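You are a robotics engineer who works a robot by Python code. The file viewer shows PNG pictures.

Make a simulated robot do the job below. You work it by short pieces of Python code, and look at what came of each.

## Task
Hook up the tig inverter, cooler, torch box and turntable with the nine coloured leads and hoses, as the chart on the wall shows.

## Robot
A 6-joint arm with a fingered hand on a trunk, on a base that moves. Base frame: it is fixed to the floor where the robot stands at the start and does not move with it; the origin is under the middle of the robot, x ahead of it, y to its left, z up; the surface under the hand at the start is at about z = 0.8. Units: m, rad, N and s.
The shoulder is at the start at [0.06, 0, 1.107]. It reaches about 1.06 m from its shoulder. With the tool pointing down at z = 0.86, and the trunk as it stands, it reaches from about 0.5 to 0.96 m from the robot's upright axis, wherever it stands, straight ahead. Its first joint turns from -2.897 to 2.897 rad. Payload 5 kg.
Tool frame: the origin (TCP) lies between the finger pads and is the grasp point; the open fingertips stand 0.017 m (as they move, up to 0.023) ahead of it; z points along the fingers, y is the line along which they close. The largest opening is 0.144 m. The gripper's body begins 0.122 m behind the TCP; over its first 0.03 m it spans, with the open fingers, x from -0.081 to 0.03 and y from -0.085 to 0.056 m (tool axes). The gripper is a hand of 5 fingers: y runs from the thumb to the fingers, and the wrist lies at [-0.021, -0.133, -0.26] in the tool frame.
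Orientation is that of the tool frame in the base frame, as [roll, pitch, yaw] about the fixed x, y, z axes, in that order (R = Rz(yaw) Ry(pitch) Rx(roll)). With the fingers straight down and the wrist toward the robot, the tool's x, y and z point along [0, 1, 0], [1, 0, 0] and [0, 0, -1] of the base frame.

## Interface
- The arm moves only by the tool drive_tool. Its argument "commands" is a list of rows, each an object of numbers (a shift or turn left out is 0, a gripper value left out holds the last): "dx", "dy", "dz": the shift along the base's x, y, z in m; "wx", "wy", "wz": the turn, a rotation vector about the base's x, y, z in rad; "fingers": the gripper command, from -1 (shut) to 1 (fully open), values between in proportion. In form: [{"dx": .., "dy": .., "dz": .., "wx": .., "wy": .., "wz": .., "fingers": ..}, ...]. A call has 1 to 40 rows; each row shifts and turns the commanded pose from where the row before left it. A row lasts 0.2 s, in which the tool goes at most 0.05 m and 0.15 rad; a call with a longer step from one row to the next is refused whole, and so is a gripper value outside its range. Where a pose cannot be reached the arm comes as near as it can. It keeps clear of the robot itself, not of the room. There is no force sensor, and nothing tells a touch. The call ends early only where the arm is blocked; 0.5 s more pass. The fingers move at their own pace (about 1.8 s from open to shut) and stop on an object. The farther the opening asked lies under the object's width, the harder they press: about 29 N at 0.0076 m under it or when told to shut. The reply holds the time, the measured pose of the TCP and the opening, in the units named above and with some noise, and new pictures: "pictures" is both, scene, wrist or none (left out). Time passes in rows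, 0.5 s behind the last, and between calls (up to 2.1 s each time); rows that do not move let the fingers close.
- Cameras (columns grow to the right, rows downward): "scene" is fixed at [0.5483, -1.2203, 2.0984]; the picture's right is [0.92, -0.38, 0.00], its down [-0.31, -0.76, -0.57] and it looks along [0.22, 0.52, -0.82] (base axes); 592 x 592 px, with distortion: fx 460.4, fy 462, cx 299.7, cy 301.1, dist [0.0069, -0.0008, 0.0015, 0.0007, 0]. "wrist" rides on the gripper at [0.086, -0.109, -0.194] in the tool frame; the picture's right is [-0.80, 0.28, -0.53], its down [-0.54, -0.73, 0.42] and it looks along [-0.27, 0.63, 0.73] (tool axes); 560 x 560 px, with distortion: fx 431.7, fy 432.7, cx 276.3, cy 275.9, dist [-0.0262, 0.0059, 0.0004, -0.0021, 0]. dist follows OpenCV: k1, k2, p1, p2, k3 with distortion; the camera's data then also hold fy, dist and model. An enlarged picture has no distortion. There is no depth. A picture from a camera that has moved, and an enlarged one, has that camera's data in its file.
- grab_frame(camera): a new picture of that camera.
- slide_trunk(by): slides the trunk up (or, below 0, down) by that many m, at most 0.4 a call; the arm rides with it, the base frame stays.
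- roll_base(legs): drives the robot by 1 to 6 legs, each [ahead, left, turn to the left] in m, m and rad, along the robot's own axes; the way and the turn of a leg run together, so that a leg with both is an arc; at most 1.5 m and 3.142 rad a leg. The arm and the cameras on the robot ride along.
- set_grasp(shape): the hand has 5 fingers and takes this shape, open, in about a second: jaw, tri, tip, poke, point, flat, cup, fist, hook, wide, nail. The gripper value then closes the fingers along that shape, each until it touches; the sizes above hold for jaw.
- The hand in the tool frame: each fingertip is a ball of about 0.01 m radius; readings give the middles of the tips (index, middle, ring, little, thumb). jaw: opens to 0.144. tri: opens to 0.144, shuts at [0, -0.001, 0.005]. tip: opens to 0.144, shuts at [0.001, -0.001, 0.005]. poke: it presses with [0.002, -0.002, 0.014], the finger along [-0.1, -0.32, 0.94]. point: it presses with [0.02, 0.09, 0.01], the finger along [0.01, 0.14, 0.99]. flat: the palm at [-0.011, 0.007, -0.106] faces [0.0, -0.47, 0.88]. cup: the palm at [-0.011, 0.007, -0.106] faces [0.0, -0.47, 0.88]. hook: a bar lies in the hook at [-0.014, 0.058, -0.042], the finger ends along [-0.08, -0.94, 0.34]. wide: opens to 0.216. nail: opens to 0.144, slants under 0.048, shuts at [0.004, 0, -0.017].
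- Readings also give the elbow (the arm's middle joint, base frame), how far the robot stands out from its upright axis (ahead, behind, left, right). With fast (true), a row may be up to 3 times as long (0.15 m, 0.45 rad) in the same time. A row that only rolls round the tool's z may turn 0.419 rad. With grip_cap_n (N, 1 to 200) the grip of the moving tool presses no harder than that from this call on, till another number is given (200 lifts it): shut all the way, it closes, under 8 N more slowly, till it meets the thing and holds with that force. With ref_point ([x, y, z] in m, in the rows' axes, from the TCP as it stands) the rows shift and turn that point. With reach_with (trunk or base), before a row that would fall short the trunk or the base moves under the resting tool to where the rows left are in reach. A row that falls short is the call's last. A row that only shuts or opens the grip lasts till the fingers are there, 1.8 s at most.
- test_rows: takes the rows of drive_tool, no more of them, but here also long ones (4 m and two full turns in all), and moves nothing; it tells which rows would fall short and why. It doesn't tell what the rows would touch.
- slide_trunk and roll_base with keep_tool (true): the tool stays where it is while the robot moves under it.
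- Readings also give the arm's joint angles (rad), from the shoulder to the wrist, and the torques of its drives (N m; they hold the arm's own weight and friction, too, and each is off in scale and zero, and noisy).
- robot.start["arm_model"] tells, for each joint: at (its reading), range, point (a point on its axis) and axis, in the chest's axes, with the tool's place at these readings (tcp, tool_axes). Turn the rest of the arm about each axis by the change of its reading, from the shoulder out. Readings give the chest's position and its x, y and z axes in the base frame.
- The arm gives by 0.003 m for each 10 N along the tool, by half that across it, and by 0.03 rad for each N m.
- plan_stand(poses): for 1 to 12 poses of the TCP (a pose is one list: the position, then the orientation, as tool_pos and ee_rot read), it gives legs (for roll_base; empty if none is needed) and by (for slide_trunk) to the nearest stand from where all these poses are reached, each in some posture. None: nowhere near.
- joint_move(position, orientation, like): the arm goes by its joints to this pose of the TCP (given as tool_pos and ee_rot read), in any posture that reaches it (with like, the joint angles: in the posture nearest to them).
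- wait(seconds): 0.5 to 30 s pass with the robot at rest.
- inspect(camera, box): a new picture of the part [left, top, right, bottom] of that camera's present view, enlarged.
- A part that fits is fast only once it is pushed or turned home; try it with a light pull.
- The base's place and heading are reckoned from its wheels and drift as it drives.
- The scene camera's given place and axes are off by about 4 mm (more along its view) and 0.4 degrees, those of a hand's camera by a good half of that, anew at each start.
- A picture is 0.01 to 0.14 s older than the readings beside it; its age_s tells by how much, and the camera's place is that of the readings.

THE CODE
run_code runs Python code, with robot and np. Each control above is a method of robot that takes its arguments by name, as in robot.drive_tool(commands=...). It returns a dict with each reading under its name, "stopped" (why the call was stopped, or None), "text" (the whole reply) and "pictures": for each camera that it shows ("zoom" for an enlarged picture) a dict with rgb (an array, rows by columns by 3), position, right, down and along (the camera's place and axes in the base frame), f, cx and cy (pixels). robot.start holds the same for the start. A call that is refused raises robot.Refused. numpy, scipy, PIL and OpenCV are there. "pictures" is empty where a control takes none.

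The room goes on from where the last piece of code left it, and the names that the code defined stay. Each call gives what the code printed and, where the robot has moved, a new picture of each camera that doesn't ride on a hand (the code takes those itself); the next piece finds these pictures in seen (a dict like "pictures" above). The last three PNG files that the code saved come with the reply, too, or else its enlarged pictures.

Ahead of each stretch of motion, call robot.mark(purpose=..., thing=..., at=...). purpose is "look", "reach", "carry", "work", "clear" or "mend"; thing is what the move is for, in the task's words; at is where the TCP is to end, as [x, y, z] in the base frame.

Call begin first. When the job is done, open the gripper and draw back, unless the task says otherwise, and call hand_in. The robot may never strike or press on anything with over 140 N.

Request:
begin()

```text
The code runs in /workdir/runs/start0.
time: 0.0
tool_pos: [0.3732, 0.347, 1.1829]
ee_rot: [3.141, 0.002, 1.571]
finger_gap: 0.1436
shape: jaw
fingertips: [[0.0093, 0.0807, 0.0054], [-0.0158, 0.0819, 0.0068], [-0.0384, 0.0838, 0.0], [-0.0611, 0.0803, -0.0271], [-0.0003, -0.0835, 0.0029]]
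joint angles: [-1.066, -0.227, 0.0, 1.936, -1.0, 1.372, 0.85]
joint torques: [-0.24, -12.76, 0.79, -17.2, -2.16, -1.49, 0.0]
elbow: [0.0401, -0.0386, 1.4599]
trunk travel left (down, up): [-0.516, 0.074]
robot x, y, heading: [0.0011, 0.0025, -0.004]
stands out: [0.48, 0.319, 0.452, 0.319]
chest position: [0.0004, 0.0021, 1.1066]
chest axes: [[1.0, 0.0, -0.0001], [0.0, 1.0, -0.0011], [0.0001, 0.0011, 1.0]]
at 0 s; pictures: scene
```

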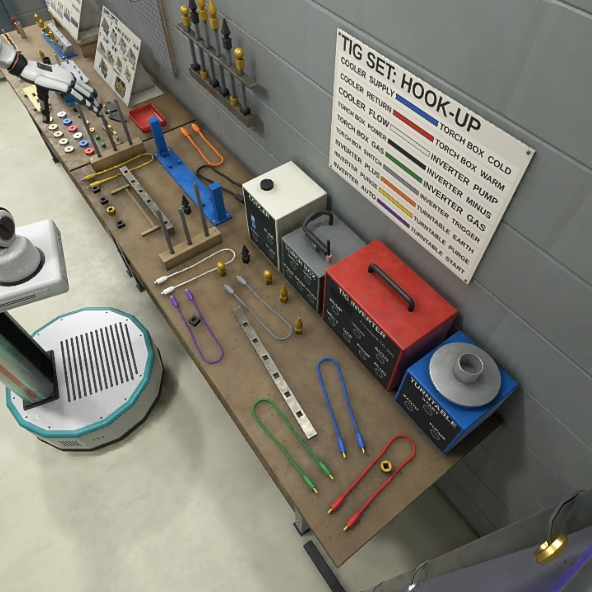

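```python
import json
print({k:v for k,v in robot.start.items() if k not in ('pictures',)})
from PIL import Image
def save(p,name):
    Image.fromarray(np.asarray(p['rgb']).astype(np.uint8)).save(name)
r=robot.inspect(camera='scene',box=[320,20,550,290]); print(r['text']); save(r['pictures']['zoom'],'chart.png')
print({k:(v if k!='rgb' else v.shape) for k,v in r['pictures']['zoom'].items()})
r=robot.inspect(camera='scene',box=[230,160,400,330]); save(r['pictures']['zoom'],'a.png')
r=robot.inspect(camera='scene',box=[310,280,490,460]); save(r['pictures']['zoom'],'b.png')
```

```text
{'stopped': None, 'text': 'time: 0.0\ntool_pos: [0.3732, 0.347, 1.1829]\nee_rot: [3.141, 0.002, 1.571]\nfinger_gap: 0.1436\nshape: jaw\nfingertips: [[0.0093, 0.0807, 0.0054], [-0.0158, 0.0819, 0.0068], [-0.0384, 0.0838, 0.0], [-0.0611, 0.0803, -0.0271], [-0.0003, -0.0835, 0.0029]]\njoint angles: [-1.066, -0.227, 0.0, 1.936, -1.0, 1.372, 0.85]\njoint torques: [-0.24, -12.76, 0.79, -17.2, -2.16, -1.49, 0.0]\nelbow: [0.0401, -0.0386, 1.4599]\ntrunk travel left (down, up): [-0.516, 0.074]\nrobot x, y, heading: [0.0011, 0.0025, -0.004]\nstands out: [0.48, 0.319, 0.452, 0.319]\nchest position: [0.0004, 0.0021, 1.1066]\nchest axes: [[1.0, 0.0, -0.0001], [0.0, 1.0, -0.0011], [0.0001, 0.0011, 1.0]]', 'time': 0.0, 'tool_pos': [0.3732, 0.347, 1.1829], 'ee_rot': [3.141, 0.002, 1.571], 'finger_gap': 0.1436, 'shape': 'jaw', 'fingertips': [[0.0093, 0.0807, 0.0054], [-0.0158, 0.0819, 0.0068], [-0.0384, 0.0838, 0.0], [-0.0611, 0.0803, -0.0271], [-0.0003, -0.0835, 0.0029]], 'joint angles': [-1.066, -0.227, 0.0, 1.936, -1.0, 1.372, 0.85], 'joint torques': [-0.24, -12.76, 0.79, -17.2, -2.16, -1.49, 0.0], 'elbow': [0.0401, -0.0386, 1.4599], 'trunk travel left (down, up)': [-0.516, 0.074], 'robot x, y, heading': [0.0011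, 0.0025, -0.004], 'stands out': [0.48, 0.319, 0.452, 0.319], 'chest position': [0.0004, 0.0021, 1.1066], 'chest axes': [[1.0, 0.0, -0.0001], [0.0, 1.0, -0.0011], [0.0001, 0.0011, 1.0]], 'arm_model': {'at': [-1.0664, -0.22689, 0.0, 1.93557, -1.0006, 1.37253, 0.84928], 'range': [[-2.86234, 2.86234], [-1.46608, 2.05949], [0.0, 0.0], [0.03491, 2.56563], [-2.86234, 2.86234], [-2.86234, 2.86234], [-3.00197, 3.00197]], 'point': [[0.0599, -0.001, -0.1714], [0.0599, -0.0012, 0.0002], [0.0483, -0.0222, 0.1036], [0.0398, -0.0378, 0.3537], [0.1053, 0.0807, 0.3745], [0.2388, 0.3227, 0.3365], [0.281, 0.3227, 0.2806]], 'axis': [[0.0001, 0.0011, -1.0], [-0.8754, 0.4833, 0.0004], [0.0, 0.0, 0.0], [-0.8754, 0.4833, 0.0004], [0.4788, 0.8673, -0.1365], [-0.2181, 0.5728, -0.7902], [0.602, 0.0008, -0.7985]], 'slides': [False, False, False, False, False, False, False], 'tcp': [0.3722, 0.3442, 0.0763], 'tool_axes': [[0.0, 1.0, 0.0011], [1.0, 0.0, 0.0002], [0.0002, 0.0011, -1.0]]}}
2.20 times; it has an f, cx and cy of its own
{'position': array([ 0.5483, -1.2203,  2.0984]), 'right': array([ 0.9241, -0.3822,  0.    ]), 'down': array([-0.3149, -0.7615, -0.5665]), 'along': array([ 0.2165,  0.5235, -0.8241]), 'f': 1013.0, 'cx': -0.8, 'cy': 616.3, 'age_s': 0.094, 'rgb': (592, 592, 3)}
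at 0 s; pictures: chart.png, a.png, b.png
```

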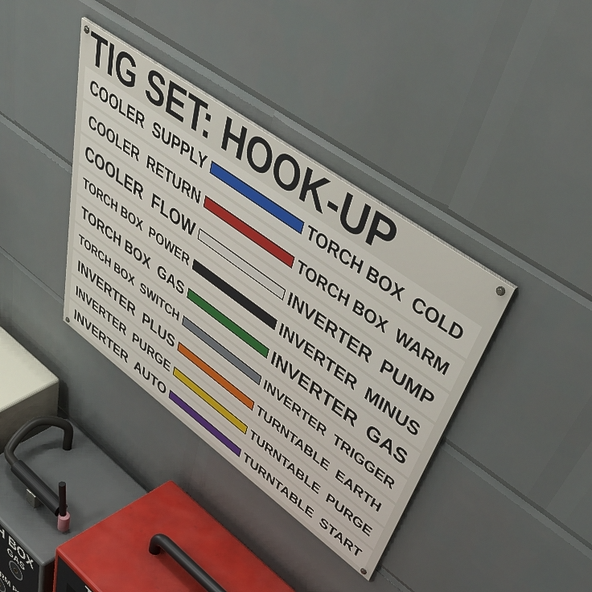

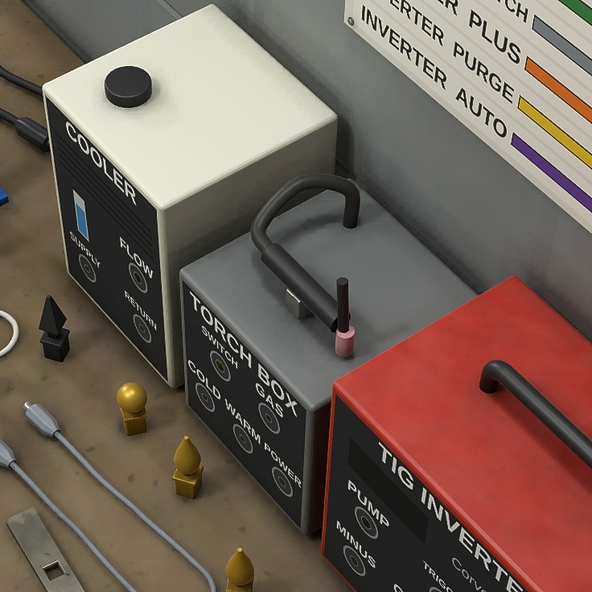

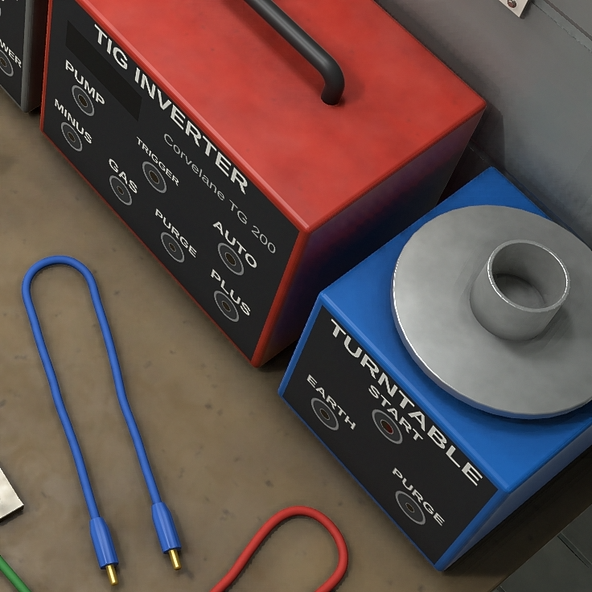

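```python
Z={}
def zoom(cam,box,name):
    r=robot.inspect(camera=cam,box=box); p=r['pictures']['zoom']; save(p,name+'.png'); Z[name]=p; return p
zoom('scene',[240,345,440,545],'a')
zoom('scene',[145,225,315,395],'b')
zoom('scene',[70,100,260,290],'c')
```

```text
at 0 s; pictures: a.png, b.png, c.png
```

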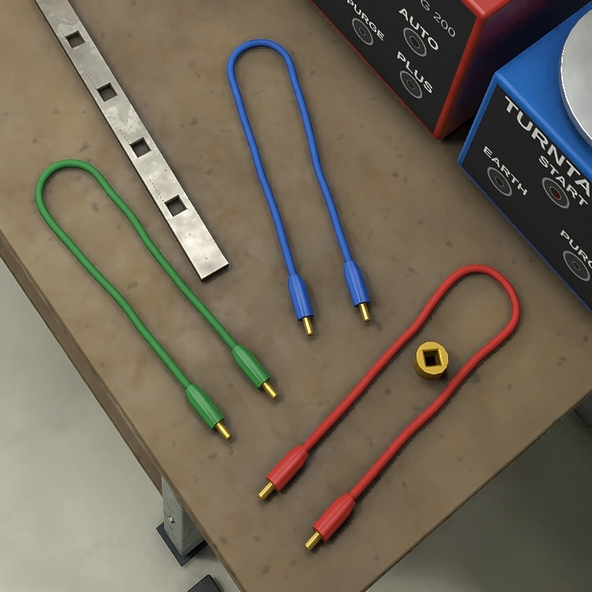

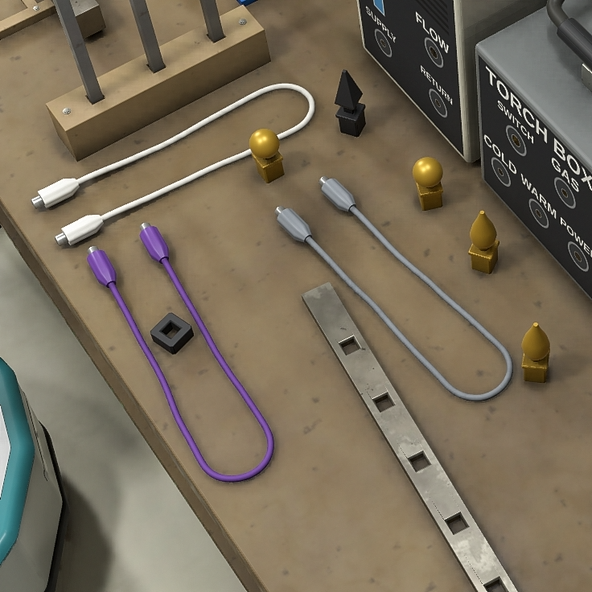

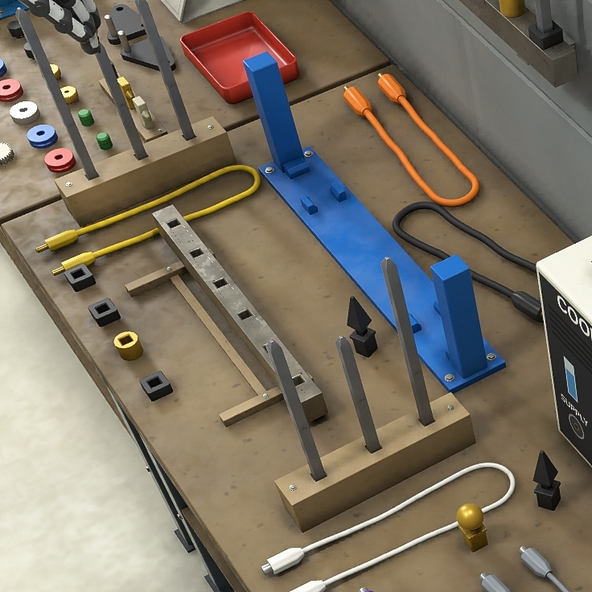

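```python
r=robot.grab_frame(camera='wrist'); W0=r['pictures']['wrist']; save(W0,'w.png'); print({k:(v if k!='rgb' else v.shape) for k,v in W0.items()})
zoom('scene',[0,20,140,160],'h')
r=robot.grab_frame(camera='scene'); S0=r['pictures']['scene']; print({k:(v if k!='rgb' else v.shape) for k,v in S0.items()})
Image.fromarray(S0['rgb']).resize((1184,1184),Image.LANCZOS).save('s.png')
```

```text
{'position': array([0.2638, 0.4341, 1.3751]), 'right': array([ 0.2844, -0.7957,  0.5348]), 'down': array([-0.7259, -0.543 , -0.4221]), 'along': array([ 0.6263, -0.2682, -0.7321]), 'f': 431.7, 'cx': 276.3, 'cy': 275.9, 'fy': 432.7, 'dist': array([-0.0262,  0.0059,  0.0004, -0.0021,  0.    ]), 'model': 'radial', 'age_s': 0.052, 'rgb': (560, 560, 3)}
{'position': array([ 0.5483, -1.2203,  2.0984]), 'right': array([ 0.9241, -0.3822,  0.    ]), 'down': array([-0.3149, -0.7615, -0.5665]), 'along': array([ 0.2165,  0.5235, -0.8241]), 'f': 460.4, 'cx': 299.7, 'cy': 301.1, 'fy': 462.0, 'dist': array([ 0.0069, -0.0008,  0.0015,  0.0007,  0.    ]), 'model': 'radial', 'age_s': 0.094, 'rgb': (592, 592, 3)}
at 0 s; pictures: w.png, h.png, s.png
```

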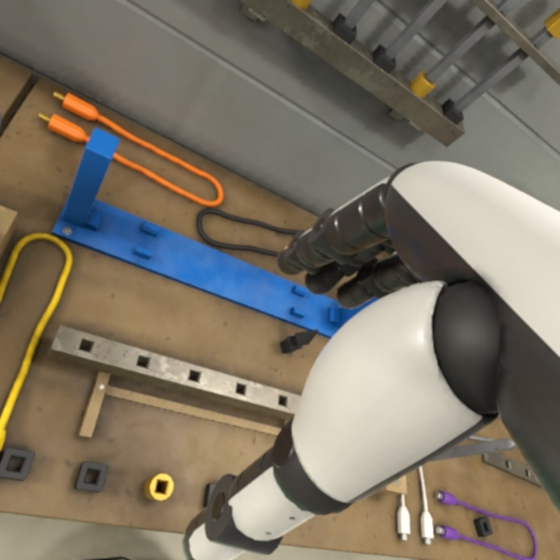

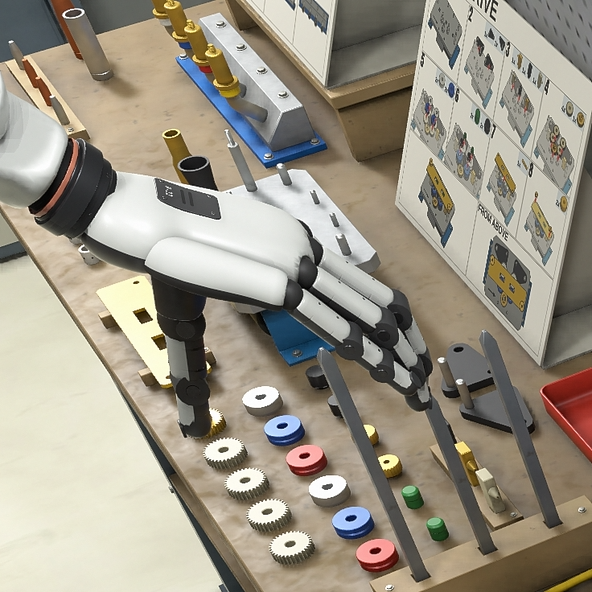

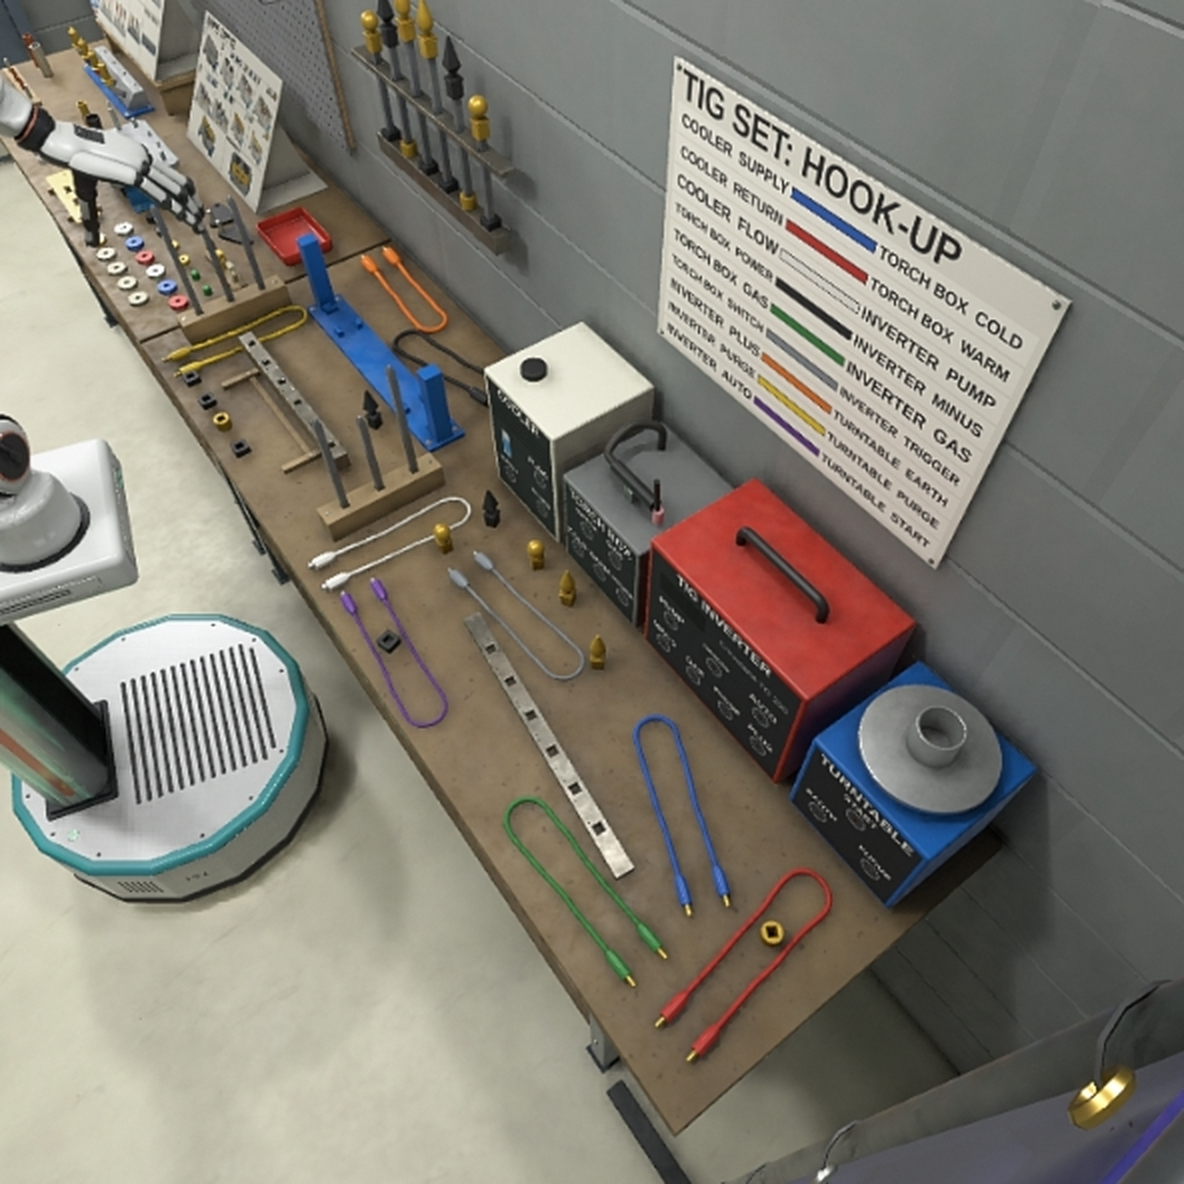

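```python
import cv2
from scipy.spatial.transform import Rotation as Rot
from scipy.optimize import least_squares
np.set_printoptions(precision=4,suppress=True,linewidth=150)
def camR(p): 
    R=np.array([p['right'],p['down'],p['along']],float).T
    U,_,Vt=np.linalg.svd(R); return U@Vt
def proj(p,X):
    X=np.asarray(X,float); c=(X-np.array(p['position']))@camR(p)
    x=c[...,0]/c[...,2]; y=c[...,1]/c[...,2]
    if 'dist' in p:
        k1,k2,p1,p2,k3=p['dist']; r2=x*x+y*y; rad=1+k1*r2+k2*r2*r2+k3*r2**3
        x,y=x*rad+2*p1*x*y+p2*(r2+2*x*x), y*rad+p1*(r2+2*y*y)+2*p2*x*y
    return np.stack([p['f']*x+p['cx'],p.get('fy',p['f'])*y+p['cy']],-1)
def ray(p,uv):
    uv=np.asarray(uv,float)
    xd=(uv[...,0]-p['cx'])/p['f']; yd=(uv[...,1]-p['cy'])/p.get('fy',p['f']); x,y=xd.copy(),yd.copy()
    if 'dist' in p:
        k1,k2,p1,p2,k3=p['dist']
        for _ in range(12):
            r2=x*x+y*y; rad=1+k1*r2+k2*r2*r2+k3*r2**3
            x=(xd-(2*p1*x*y+p2*(r2+2*x*x)))/rad; y=(yd-(p1*(r2+2*y*y)+2*p2*x*y))/rad
    d=np.stack([x,y,np.ones_like(x)],-1)@camR(p).T
    return d/np.linalg.norm(d,axis=-1,keepdims=True)
def hit(p,uv,val,ax=2):
    d=ray(p,uv); o=np.array(p['position']); t=(val-o[ax])/d[...,ax]
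    return o+d*t[...,None]
def tiles(cam='scene',x0=60,y0=90,x1=540,y1=580,s=120,st=110):
    T=[]
    for y in range(y0,y1-10,st):
        for x in range(x0,x1-10,st):
            xx=min(x,592-s); yy=min(y,592-s)
            T.append(robot.inspect(camera=cam,box=[xx,yy,xx+s,yy+s])['pictures']['zoom'])
    return T
def render(T,X):
    out=np.zeros(X.shape[:2]+(3,),np.uint8); best=np.zeros(X.shape[:2])
    for p in T:
        uv=proj(p,X).astype(np.float32); h,w=p['rgb'].shape[:2]
        m=np.minimum(np.minimum(uv[...,0],w-1-uv[...,0]),np.minimum(uv[...,1],h-1-uv[...,1]))
        m=np.where(((X-p['position'])@np.array(p['along']))>0,m,-1)
        im=cv2.remap(np.asarray(p['rgb']),uv[...,0],uv[...,1],cv2.INTER_CUBIC)
        k=m>best; out[k]=im[k]; best[k]=m[k]
    return out
def top(T,xr,yr,z=0.8,res=0.001,grid=0.1):
    # picture: up = +x, left = +y
    xs=np.arange(xr[1],xr[0],-res); ys=np.arange(yr[1],yr[0],-res)
    X=np.stack(np.broadcast_arrays(xs[:,None],ys[None,:],np.array(z)),-1)
    im=render(T,X).copy()
    if grid:
        for gx in np.arange(np.ceil(xr[0]/grid)*grid,xr[1],grid):
            v=int(round((xr[1]-gx)/res)); cv2.putText(im,'%.2f'%gx,(2,v-2),0,0.4,(0,255,255),1)
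            im[v:v+1,::4]=(0,255,255)
        for gy in np.arange(np.ceil(yr[0]/grid)*grid,yr[1],grid):
            u=int(round((yr[1]-gy)/res)); cv2.putText(im,'%.2f'%gy,(u+2,12),0,0.4,(0,255,255),1)
            im[::4,u:u+1]=(0,255,255)
    return im
T0=tiles()
Image.fromarray(top(T0,(0.3,1.15),(-0.4,0.95))).save('a.png')
Image.fromarray(top(T0,(0.3,1.15),(-1.15,0.2))).save('b.png')
```

```text
at 0 s; pictures: a.png, b.png
```

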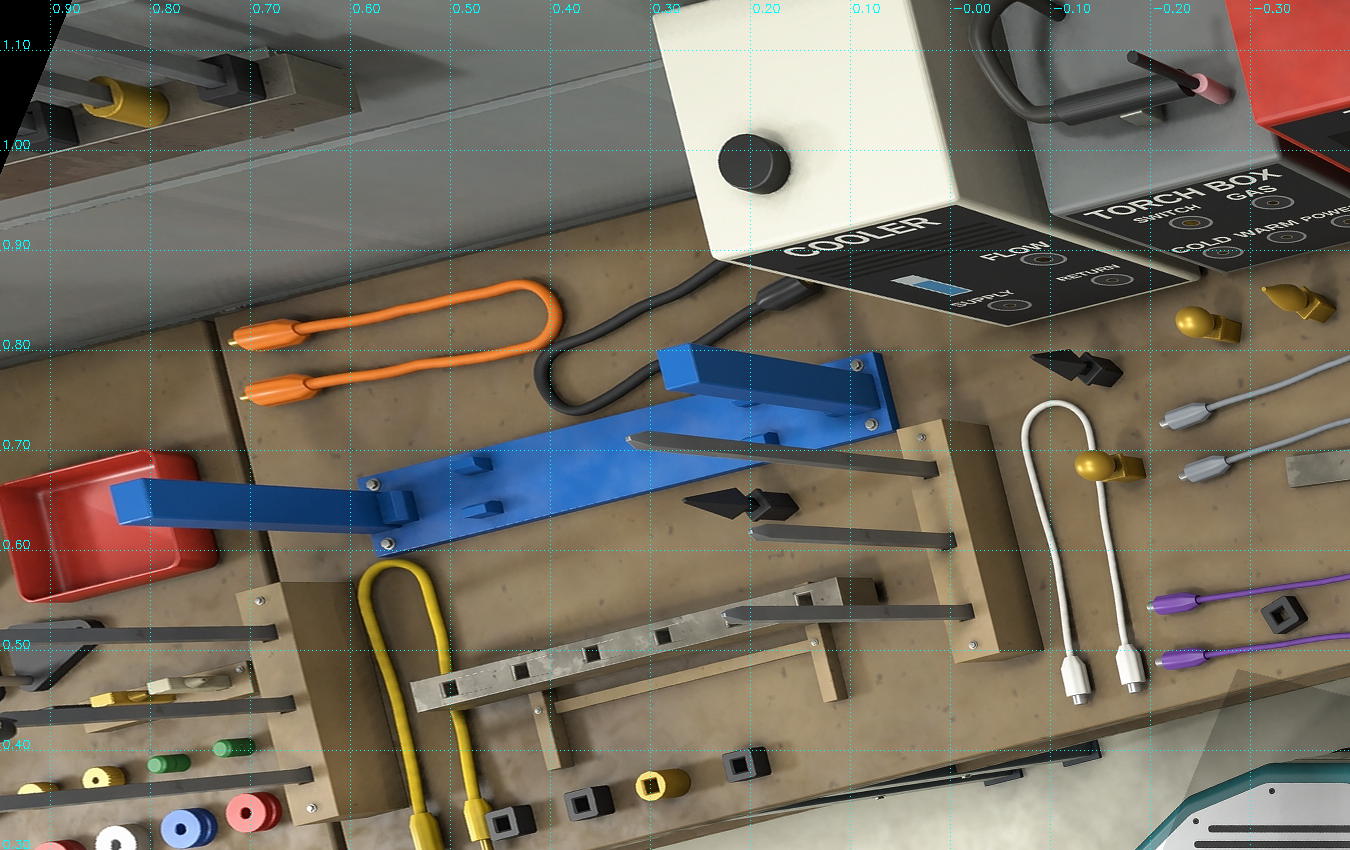

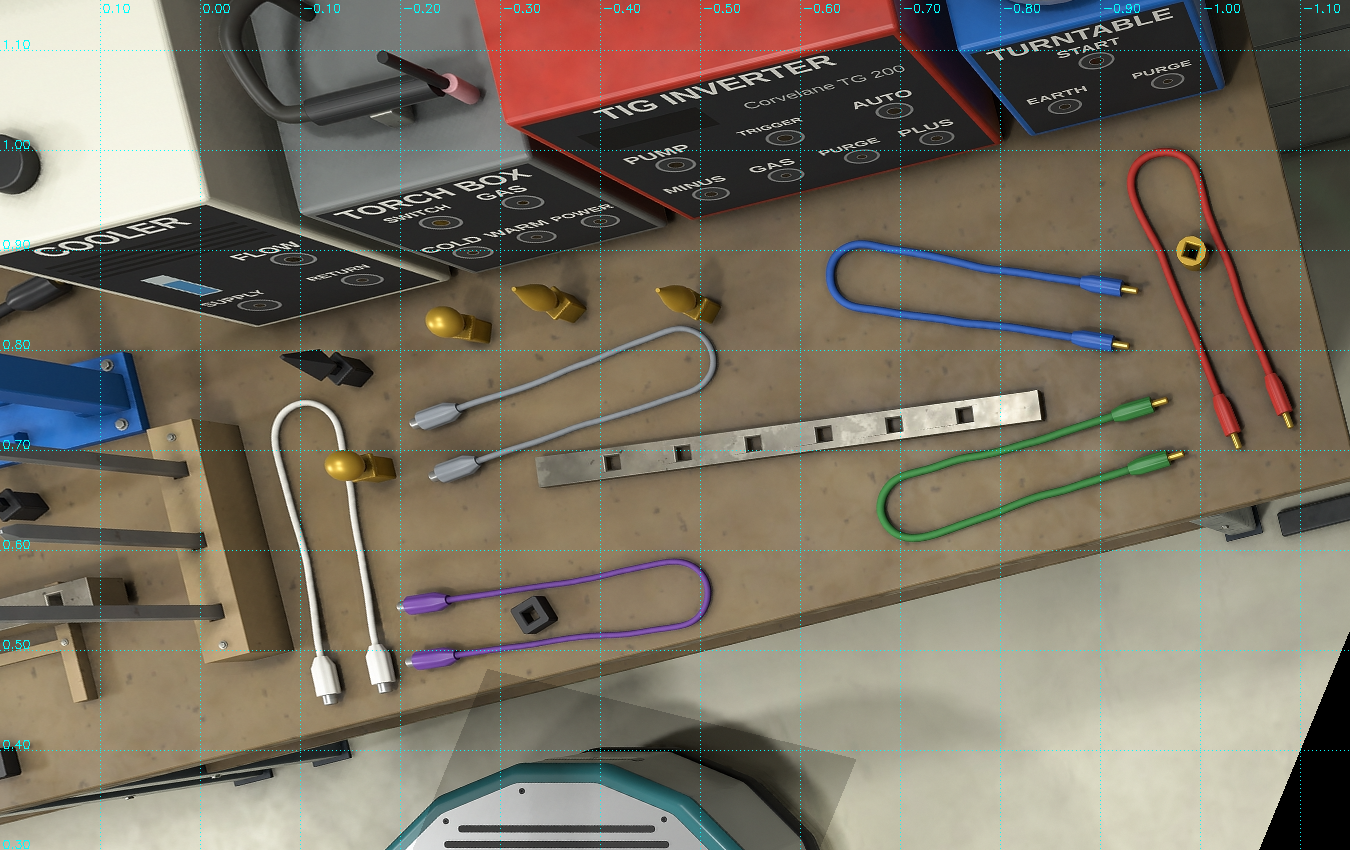

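```python
def mosaic(ims,n):
    ims=[np.asarray(i) for i in ims]; h=max(i.shape[0] for i in ims); w=max(i.shape[1] for i in ims)
    m=(len(ims)+n-1)//n; out=np.zeros((m*h,n*w,3),np.uint8)
    for k,i in enumerate(ims): out[(k//n)*h:(k//n)*h+i.shape[0],(k%n)*w:(k%n)*w+i.shape[1]]=i
    return out
def sv(im,name): Image.fromarray(np.asarray(im)).save(name+'.png')
def zat(cam,pic,X,half):
    u,v=proj(pic,X); n=pic['rgb'].shape[0]
    u=min(max(u,half),n-half); v=min(max(v,half),n-half)
    return robot.inspect(camera=cam,box=[int(round(u-half)),int(round(v-half)),int(round(u+half)),int(round(v+half))])['pictures']['zoom']
ps=[zat('scene',S0,X,24) for X in [(0.835,-0.9,0.81),(0.7,-0.23,0.81),(0.79,0.68,0.81),(0.5,-0.19,0.81)]]
print([p['f'] for p in ps])
sv(mosaic([p['rgb'] for p in ps],2),'a')
ps=[robot.inspect(camera='scene',box=b)['pictures']['zoom'] for b in [[240,220,290,270],[280,250,330,300],[320,295,370,345],[400,390,450,440]]]
sv(mosaic([p['rgb'] for p in ps],2),'b')
print(proj(S0,W0['position']))
```

```text
[5688.8, 5679.1, 5679.1, 5679.1]
[ 5.0817 50.2293]
at 0 s; pictures: a.png, b.png
```

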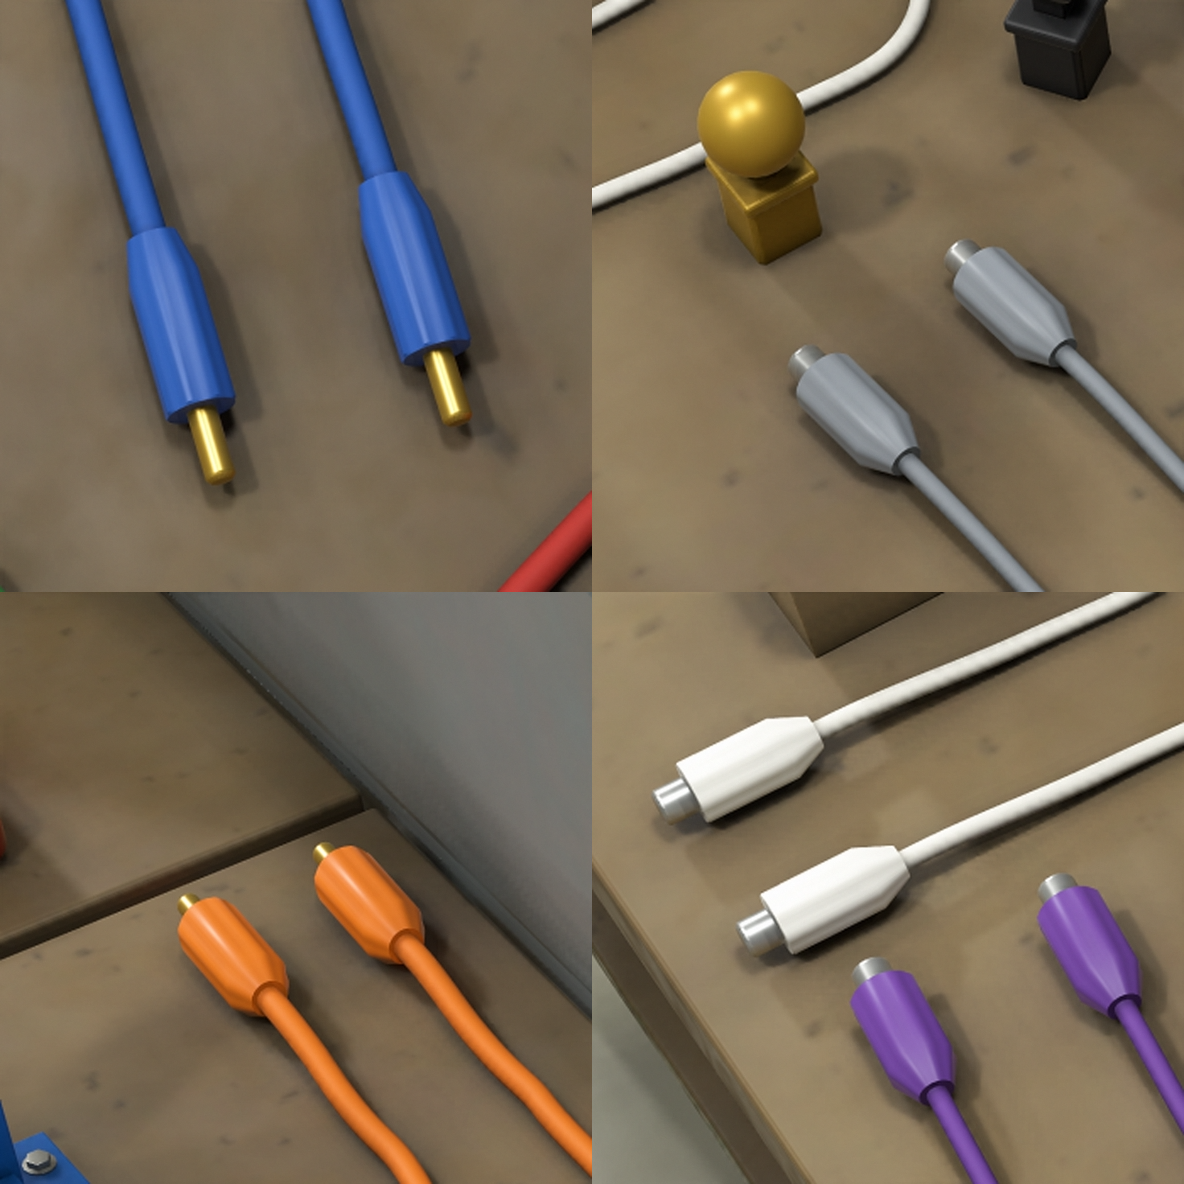

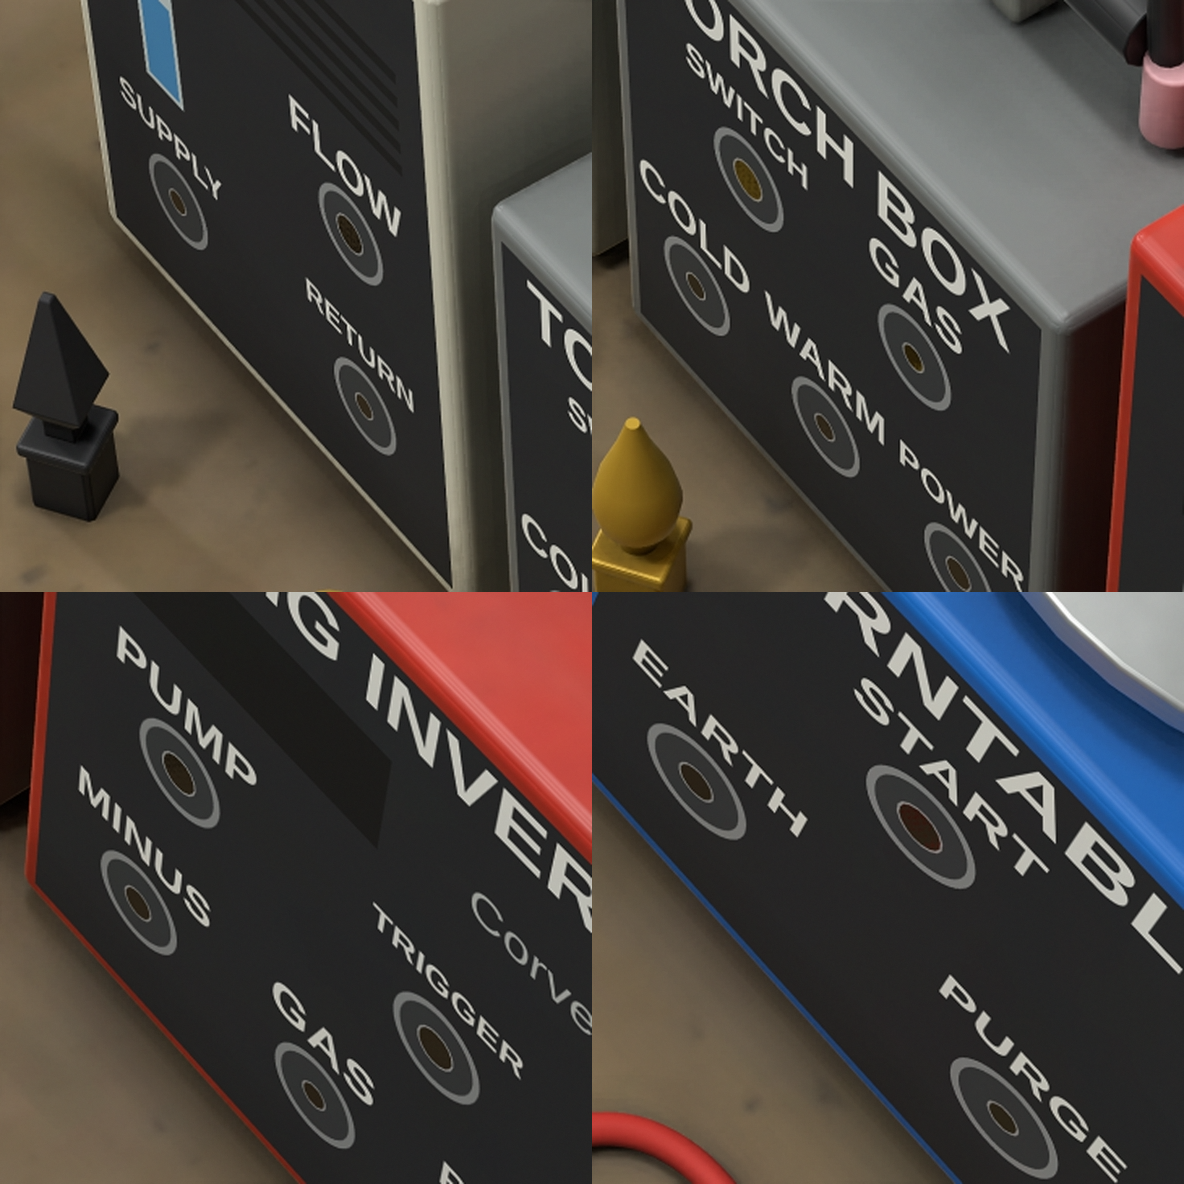

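```python
def ticks(im,step=50):
    im=np.asarray(im).copy()
    for k in range(0,im.shape[1],step):
        im[:8,k]=(0,255,255); 
        if k%100==0: cv2.putText(im,str(k),(k+2,18),0,0.35,(0,255,255),1)
    for k in range(0,im.shape[0],step):
        im[k,:8]=(0,255,255)
        if k%100==0: cv2.putText(im,str(k),(9,k+4),0,0.35,(0,255,255),1)
    return im
T1=tiles(x0=130,y0=140,x1=540,y1=570,s=96,st=88)
yaw=np.radians(13.5)
def setB(yaw):
    global RB,N,Lf,UP
    RB=Rot.from_euler('z',yaw).as_matrix(); N=RB[:,0]; Lf=RB[:,1]; UP=RB[:,2]
setB(yaw)
def toB(X): return np.asarray(X)@RB
def frB(B): return np.asarray(B)@RB.T
def topB(T,ur,vr,z=0.8,res=0.001,grid=0.1):
    us=np.arange(ur[1],ur[0],-res); vs=np.arange(vr[1],vr[0],-res)
    X=frB(np.stack(np.broadcast_arrays(us[:,None],vs[None,:],np.array(z)),-1))
    im=render(T,X).copy()
    if grid:
        for g in np.arange(np.ceil(ur[0]/grid)*grid,ur[1],grid):
            v=int(round((ur[1]-g)/res)); cv2.putText(im,'%.2f'%g,(2,v-2),0,0.4,(0,255,255),1); im[v:v+1,::6]=(0,255,255)
        for g in np.arange(np.ceil(vr[0]/grid)*grid,vr[1],grid):
            u=int(round((vr[1]-g)/res)); cv2.putText(im,'%.2f'%g,(u+2,12),0,0.4,(0,255,255),1); im[::6,u:u+1]=(0,255,255)
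    return im
def frontB(T,u,vr,zr,res=0.0005,grid=0.05):
    zs=np.arange(zr[1],zr[0],-res); vs=np.arange(vr[1],vr[0],-res)
    X=frB(np.stack(np.broadcast_arrays(np.array(u),vs[None,:],zs[:,None]),-1))
    im=render(T,X).copy()
    if grid:
        for g in np.arange(np.ceil(zr[0]/grid)*grid,zr[1],grid):
            v=int(round((zr[1]-g)/res)); cv2.putText(im,'%.2f'%g,(2,v-2),0,0.4,(0,255,255),1); im[v:v+1,::6]=(0,255,255)
        for g in np.arange(np.ceil(vr[0]/grid)*grid,vr[1],grid):
            uu=int(round((vr[1]-g)/res)); cv2.putText(im,'%.2f'%g,(uu+2,12),0,0.4,(0,255,255),1); im[::6,uu:uu+1]=(0,255,255)
    return im
sv(topB(T1,(0.3,0.9),(-1.35,-0.05),res=0.001),'a')
sv(np.vstack([frontB(T1,0.79,(-0.75,-0.2),(0.78,1.08),res=0.0005),frontB(T1,0.79,(-1.3,-0.75),(0.78,1.08),res=0.0005)[:,:1100]]),'b')
```

```text
at 0 s; pictures: a.png, b.png
```

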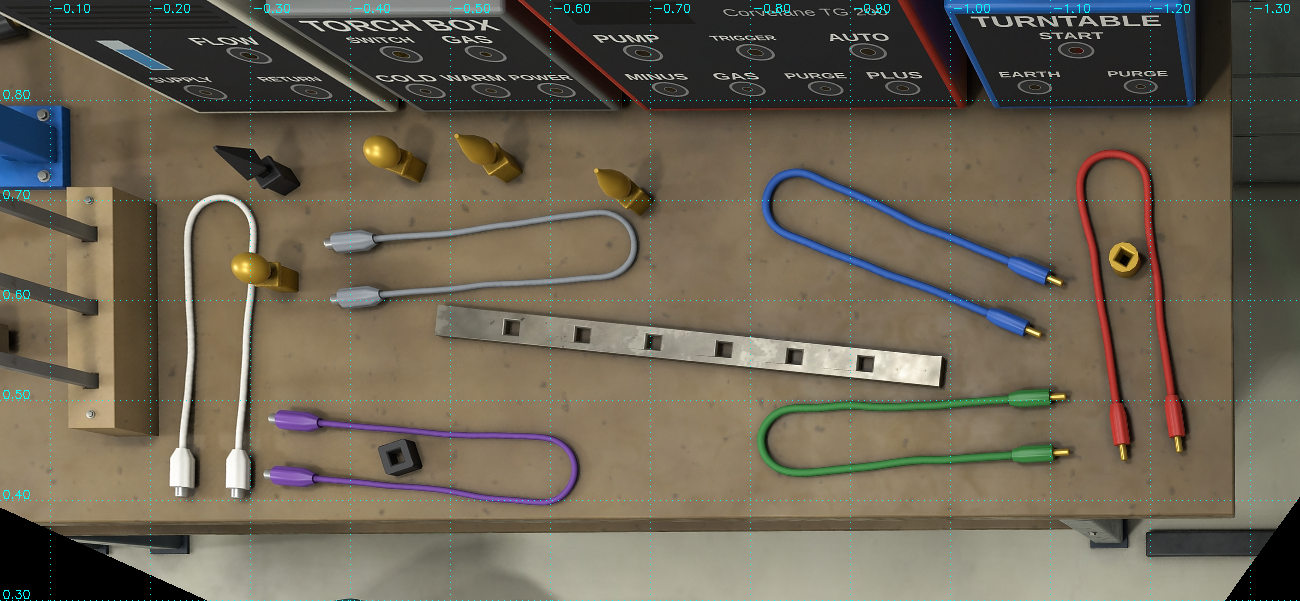

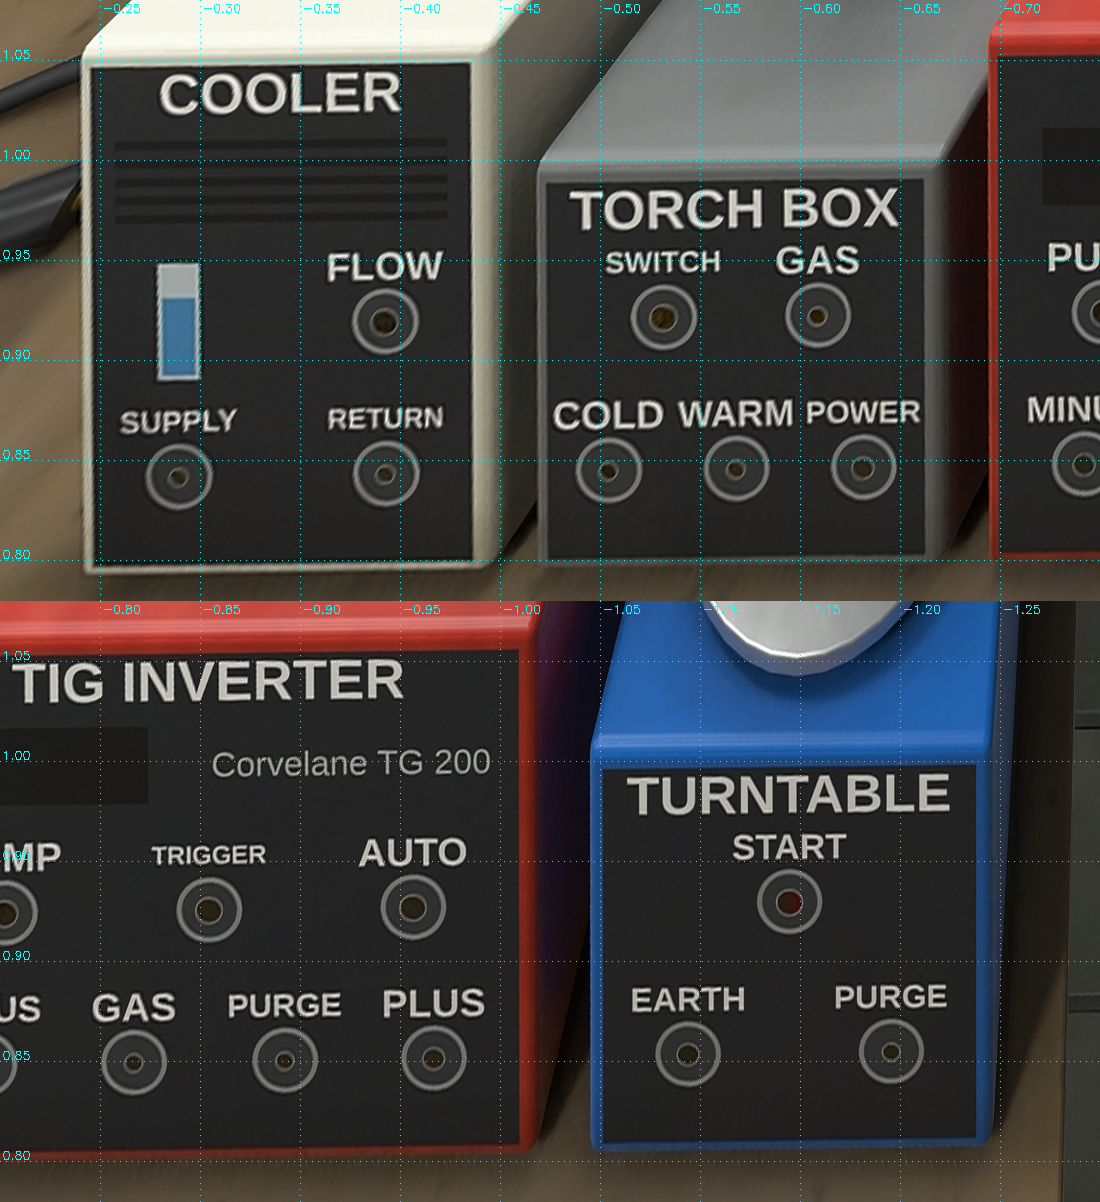

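```python
for i in range(4):
    r=robot.grab_frame(camera='wrist'); p=r['pictures']['wrist']; print(p['position'],p['along'],p['right'],[k for k in r.keys()])
print(r['text'])
t=robot.test_rows(commands=[{'dz':0.01}]); print(t)
pw=[robot.inspect(camera='wrist',box=b)['pictures']['zoom'] for b in [[30,80,210,260],[40,310,220,490],[380,400,560,560],[180,170,360,350]]]
sv(mosaic([ticks(p['rgb']) for p in pw],2),'a')
print([(p['rgb'].shape,p['f']) for p in pw])
```

```text
[0.2638 0.4341 1.3751] [ 0.6263 -0.2682 -0.7321] [ 0.2844 -0.7957  0.5348] ['stopped', 'text', 'taken', 'pictures']
[0.2638 0.4341 1.3751] [ 0.6263 -0.2682 -0.7321] [ 0.2844 -0.7957  0.5348] ['stopped', 'text', 'taken', 'pictures']
[0.2638 0.4341 1.3751] [ 0.6263 -0.2682 -0.7321] [ 0.2844 -0.7957  0.5348] ['stopped', 'text', 'taken', 'pictures']
[0.2638 0.4341 1.3751] [ 0.6263 -0.2682 -0.7321] [ 0.2844 -0.7957  0.5348] ['stopped', 'text', 'taken', 'pictures']
taken
{'stopped': None, 'text': 'every row is in reach\nfingertips at the last pose, as now bent (base frame): [[0.453, 0.354, 1.188], [0.454, 0.329, 1.187], [0.455, 0.306, 1.193], [0.452, 0.284, 1.219], [0.289, 0.345, 1.19]]', 'every row is in reach': '', 'fingertips at the last pose, as now bent (base frame)': [[0.453, 0.354, 1.188], [0.454, 0.329, 1.187], [0.455, 0.306, 1.193], [0.452, 0.284, 1.219], [0.289, 0.345, 1.19]], 'pictures': {}}
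[((560, 560, 3), 1327.1), ((560, 560, 3), 1328.9), ((560, 560, 3), 1297.0), ((560, 560, 3), 1339.3)]
at 0 s; pictures: scene, a.png
```

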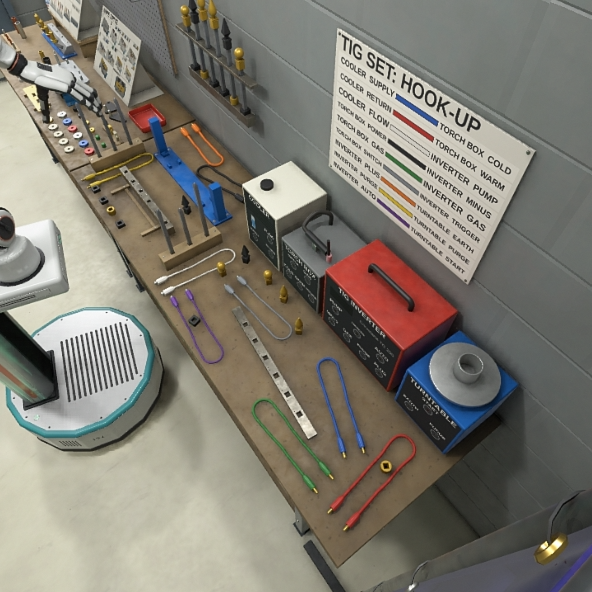

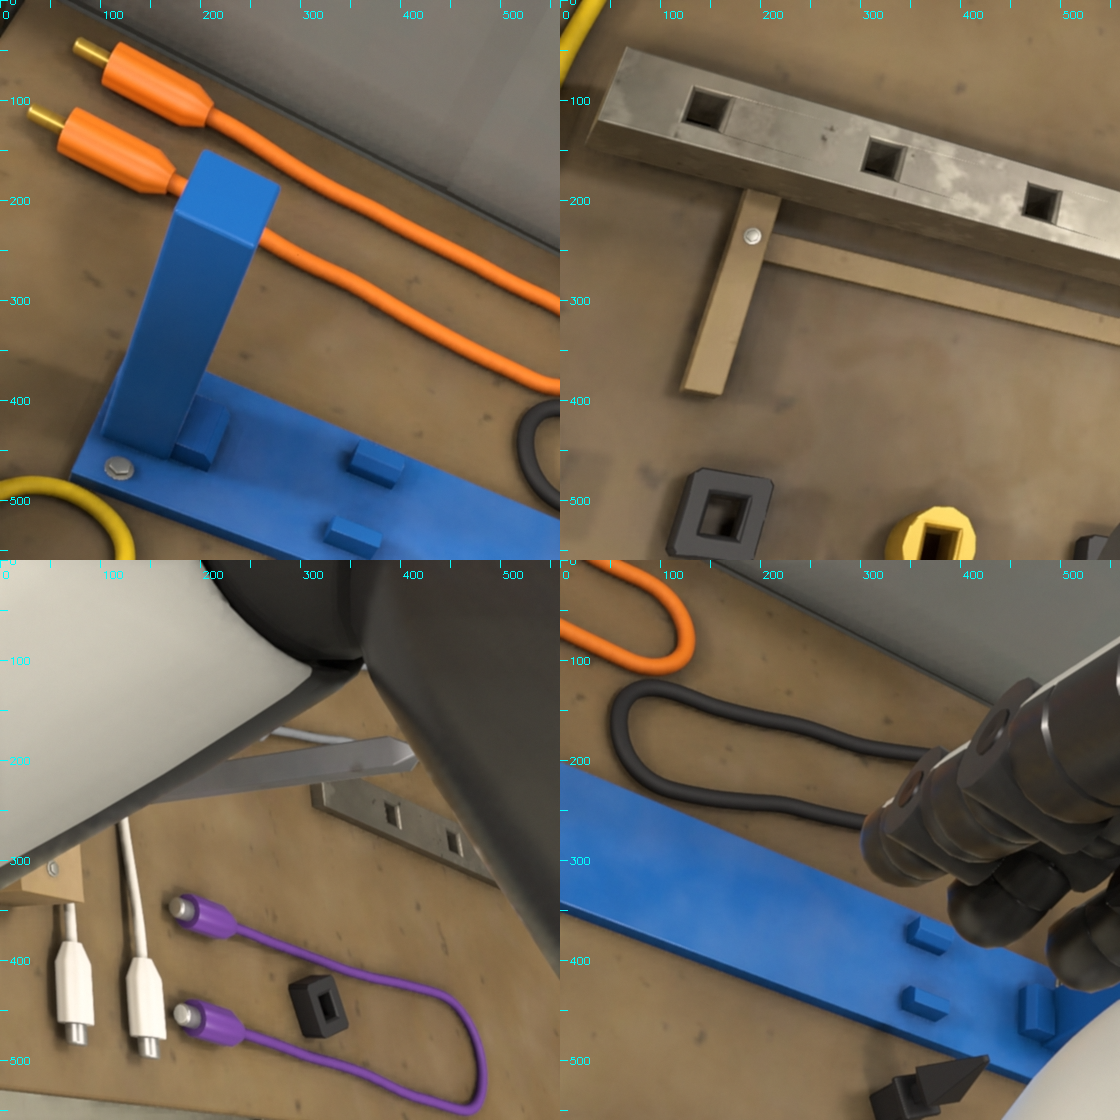

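```python
setB(np.radians(13.88))
TW0=[]
for y in range(0,560-100,90):
    for x in range(0,560-100,90):
        TW0.append(robot.inspect(camera='wrist',box=[x,y,min(x+110,560),min(y+110,560)])['pictures']['zoom'])
T2=tiles(x0=60,y0=90,x1=300,y1=330,s=96,st=88)+T1
a=topB(T2,(0.35,1.02),(-0.65,0.62),z=0.805); b=topB(TW0,(0.35,1.02),(-0.65,0.62),z=0.805)
sv(a,'a'); sv(b,'b'); sv((a//2+b//2),'c')
```

```text
at 0 s; pictures: a.png, b.png, c.png
```

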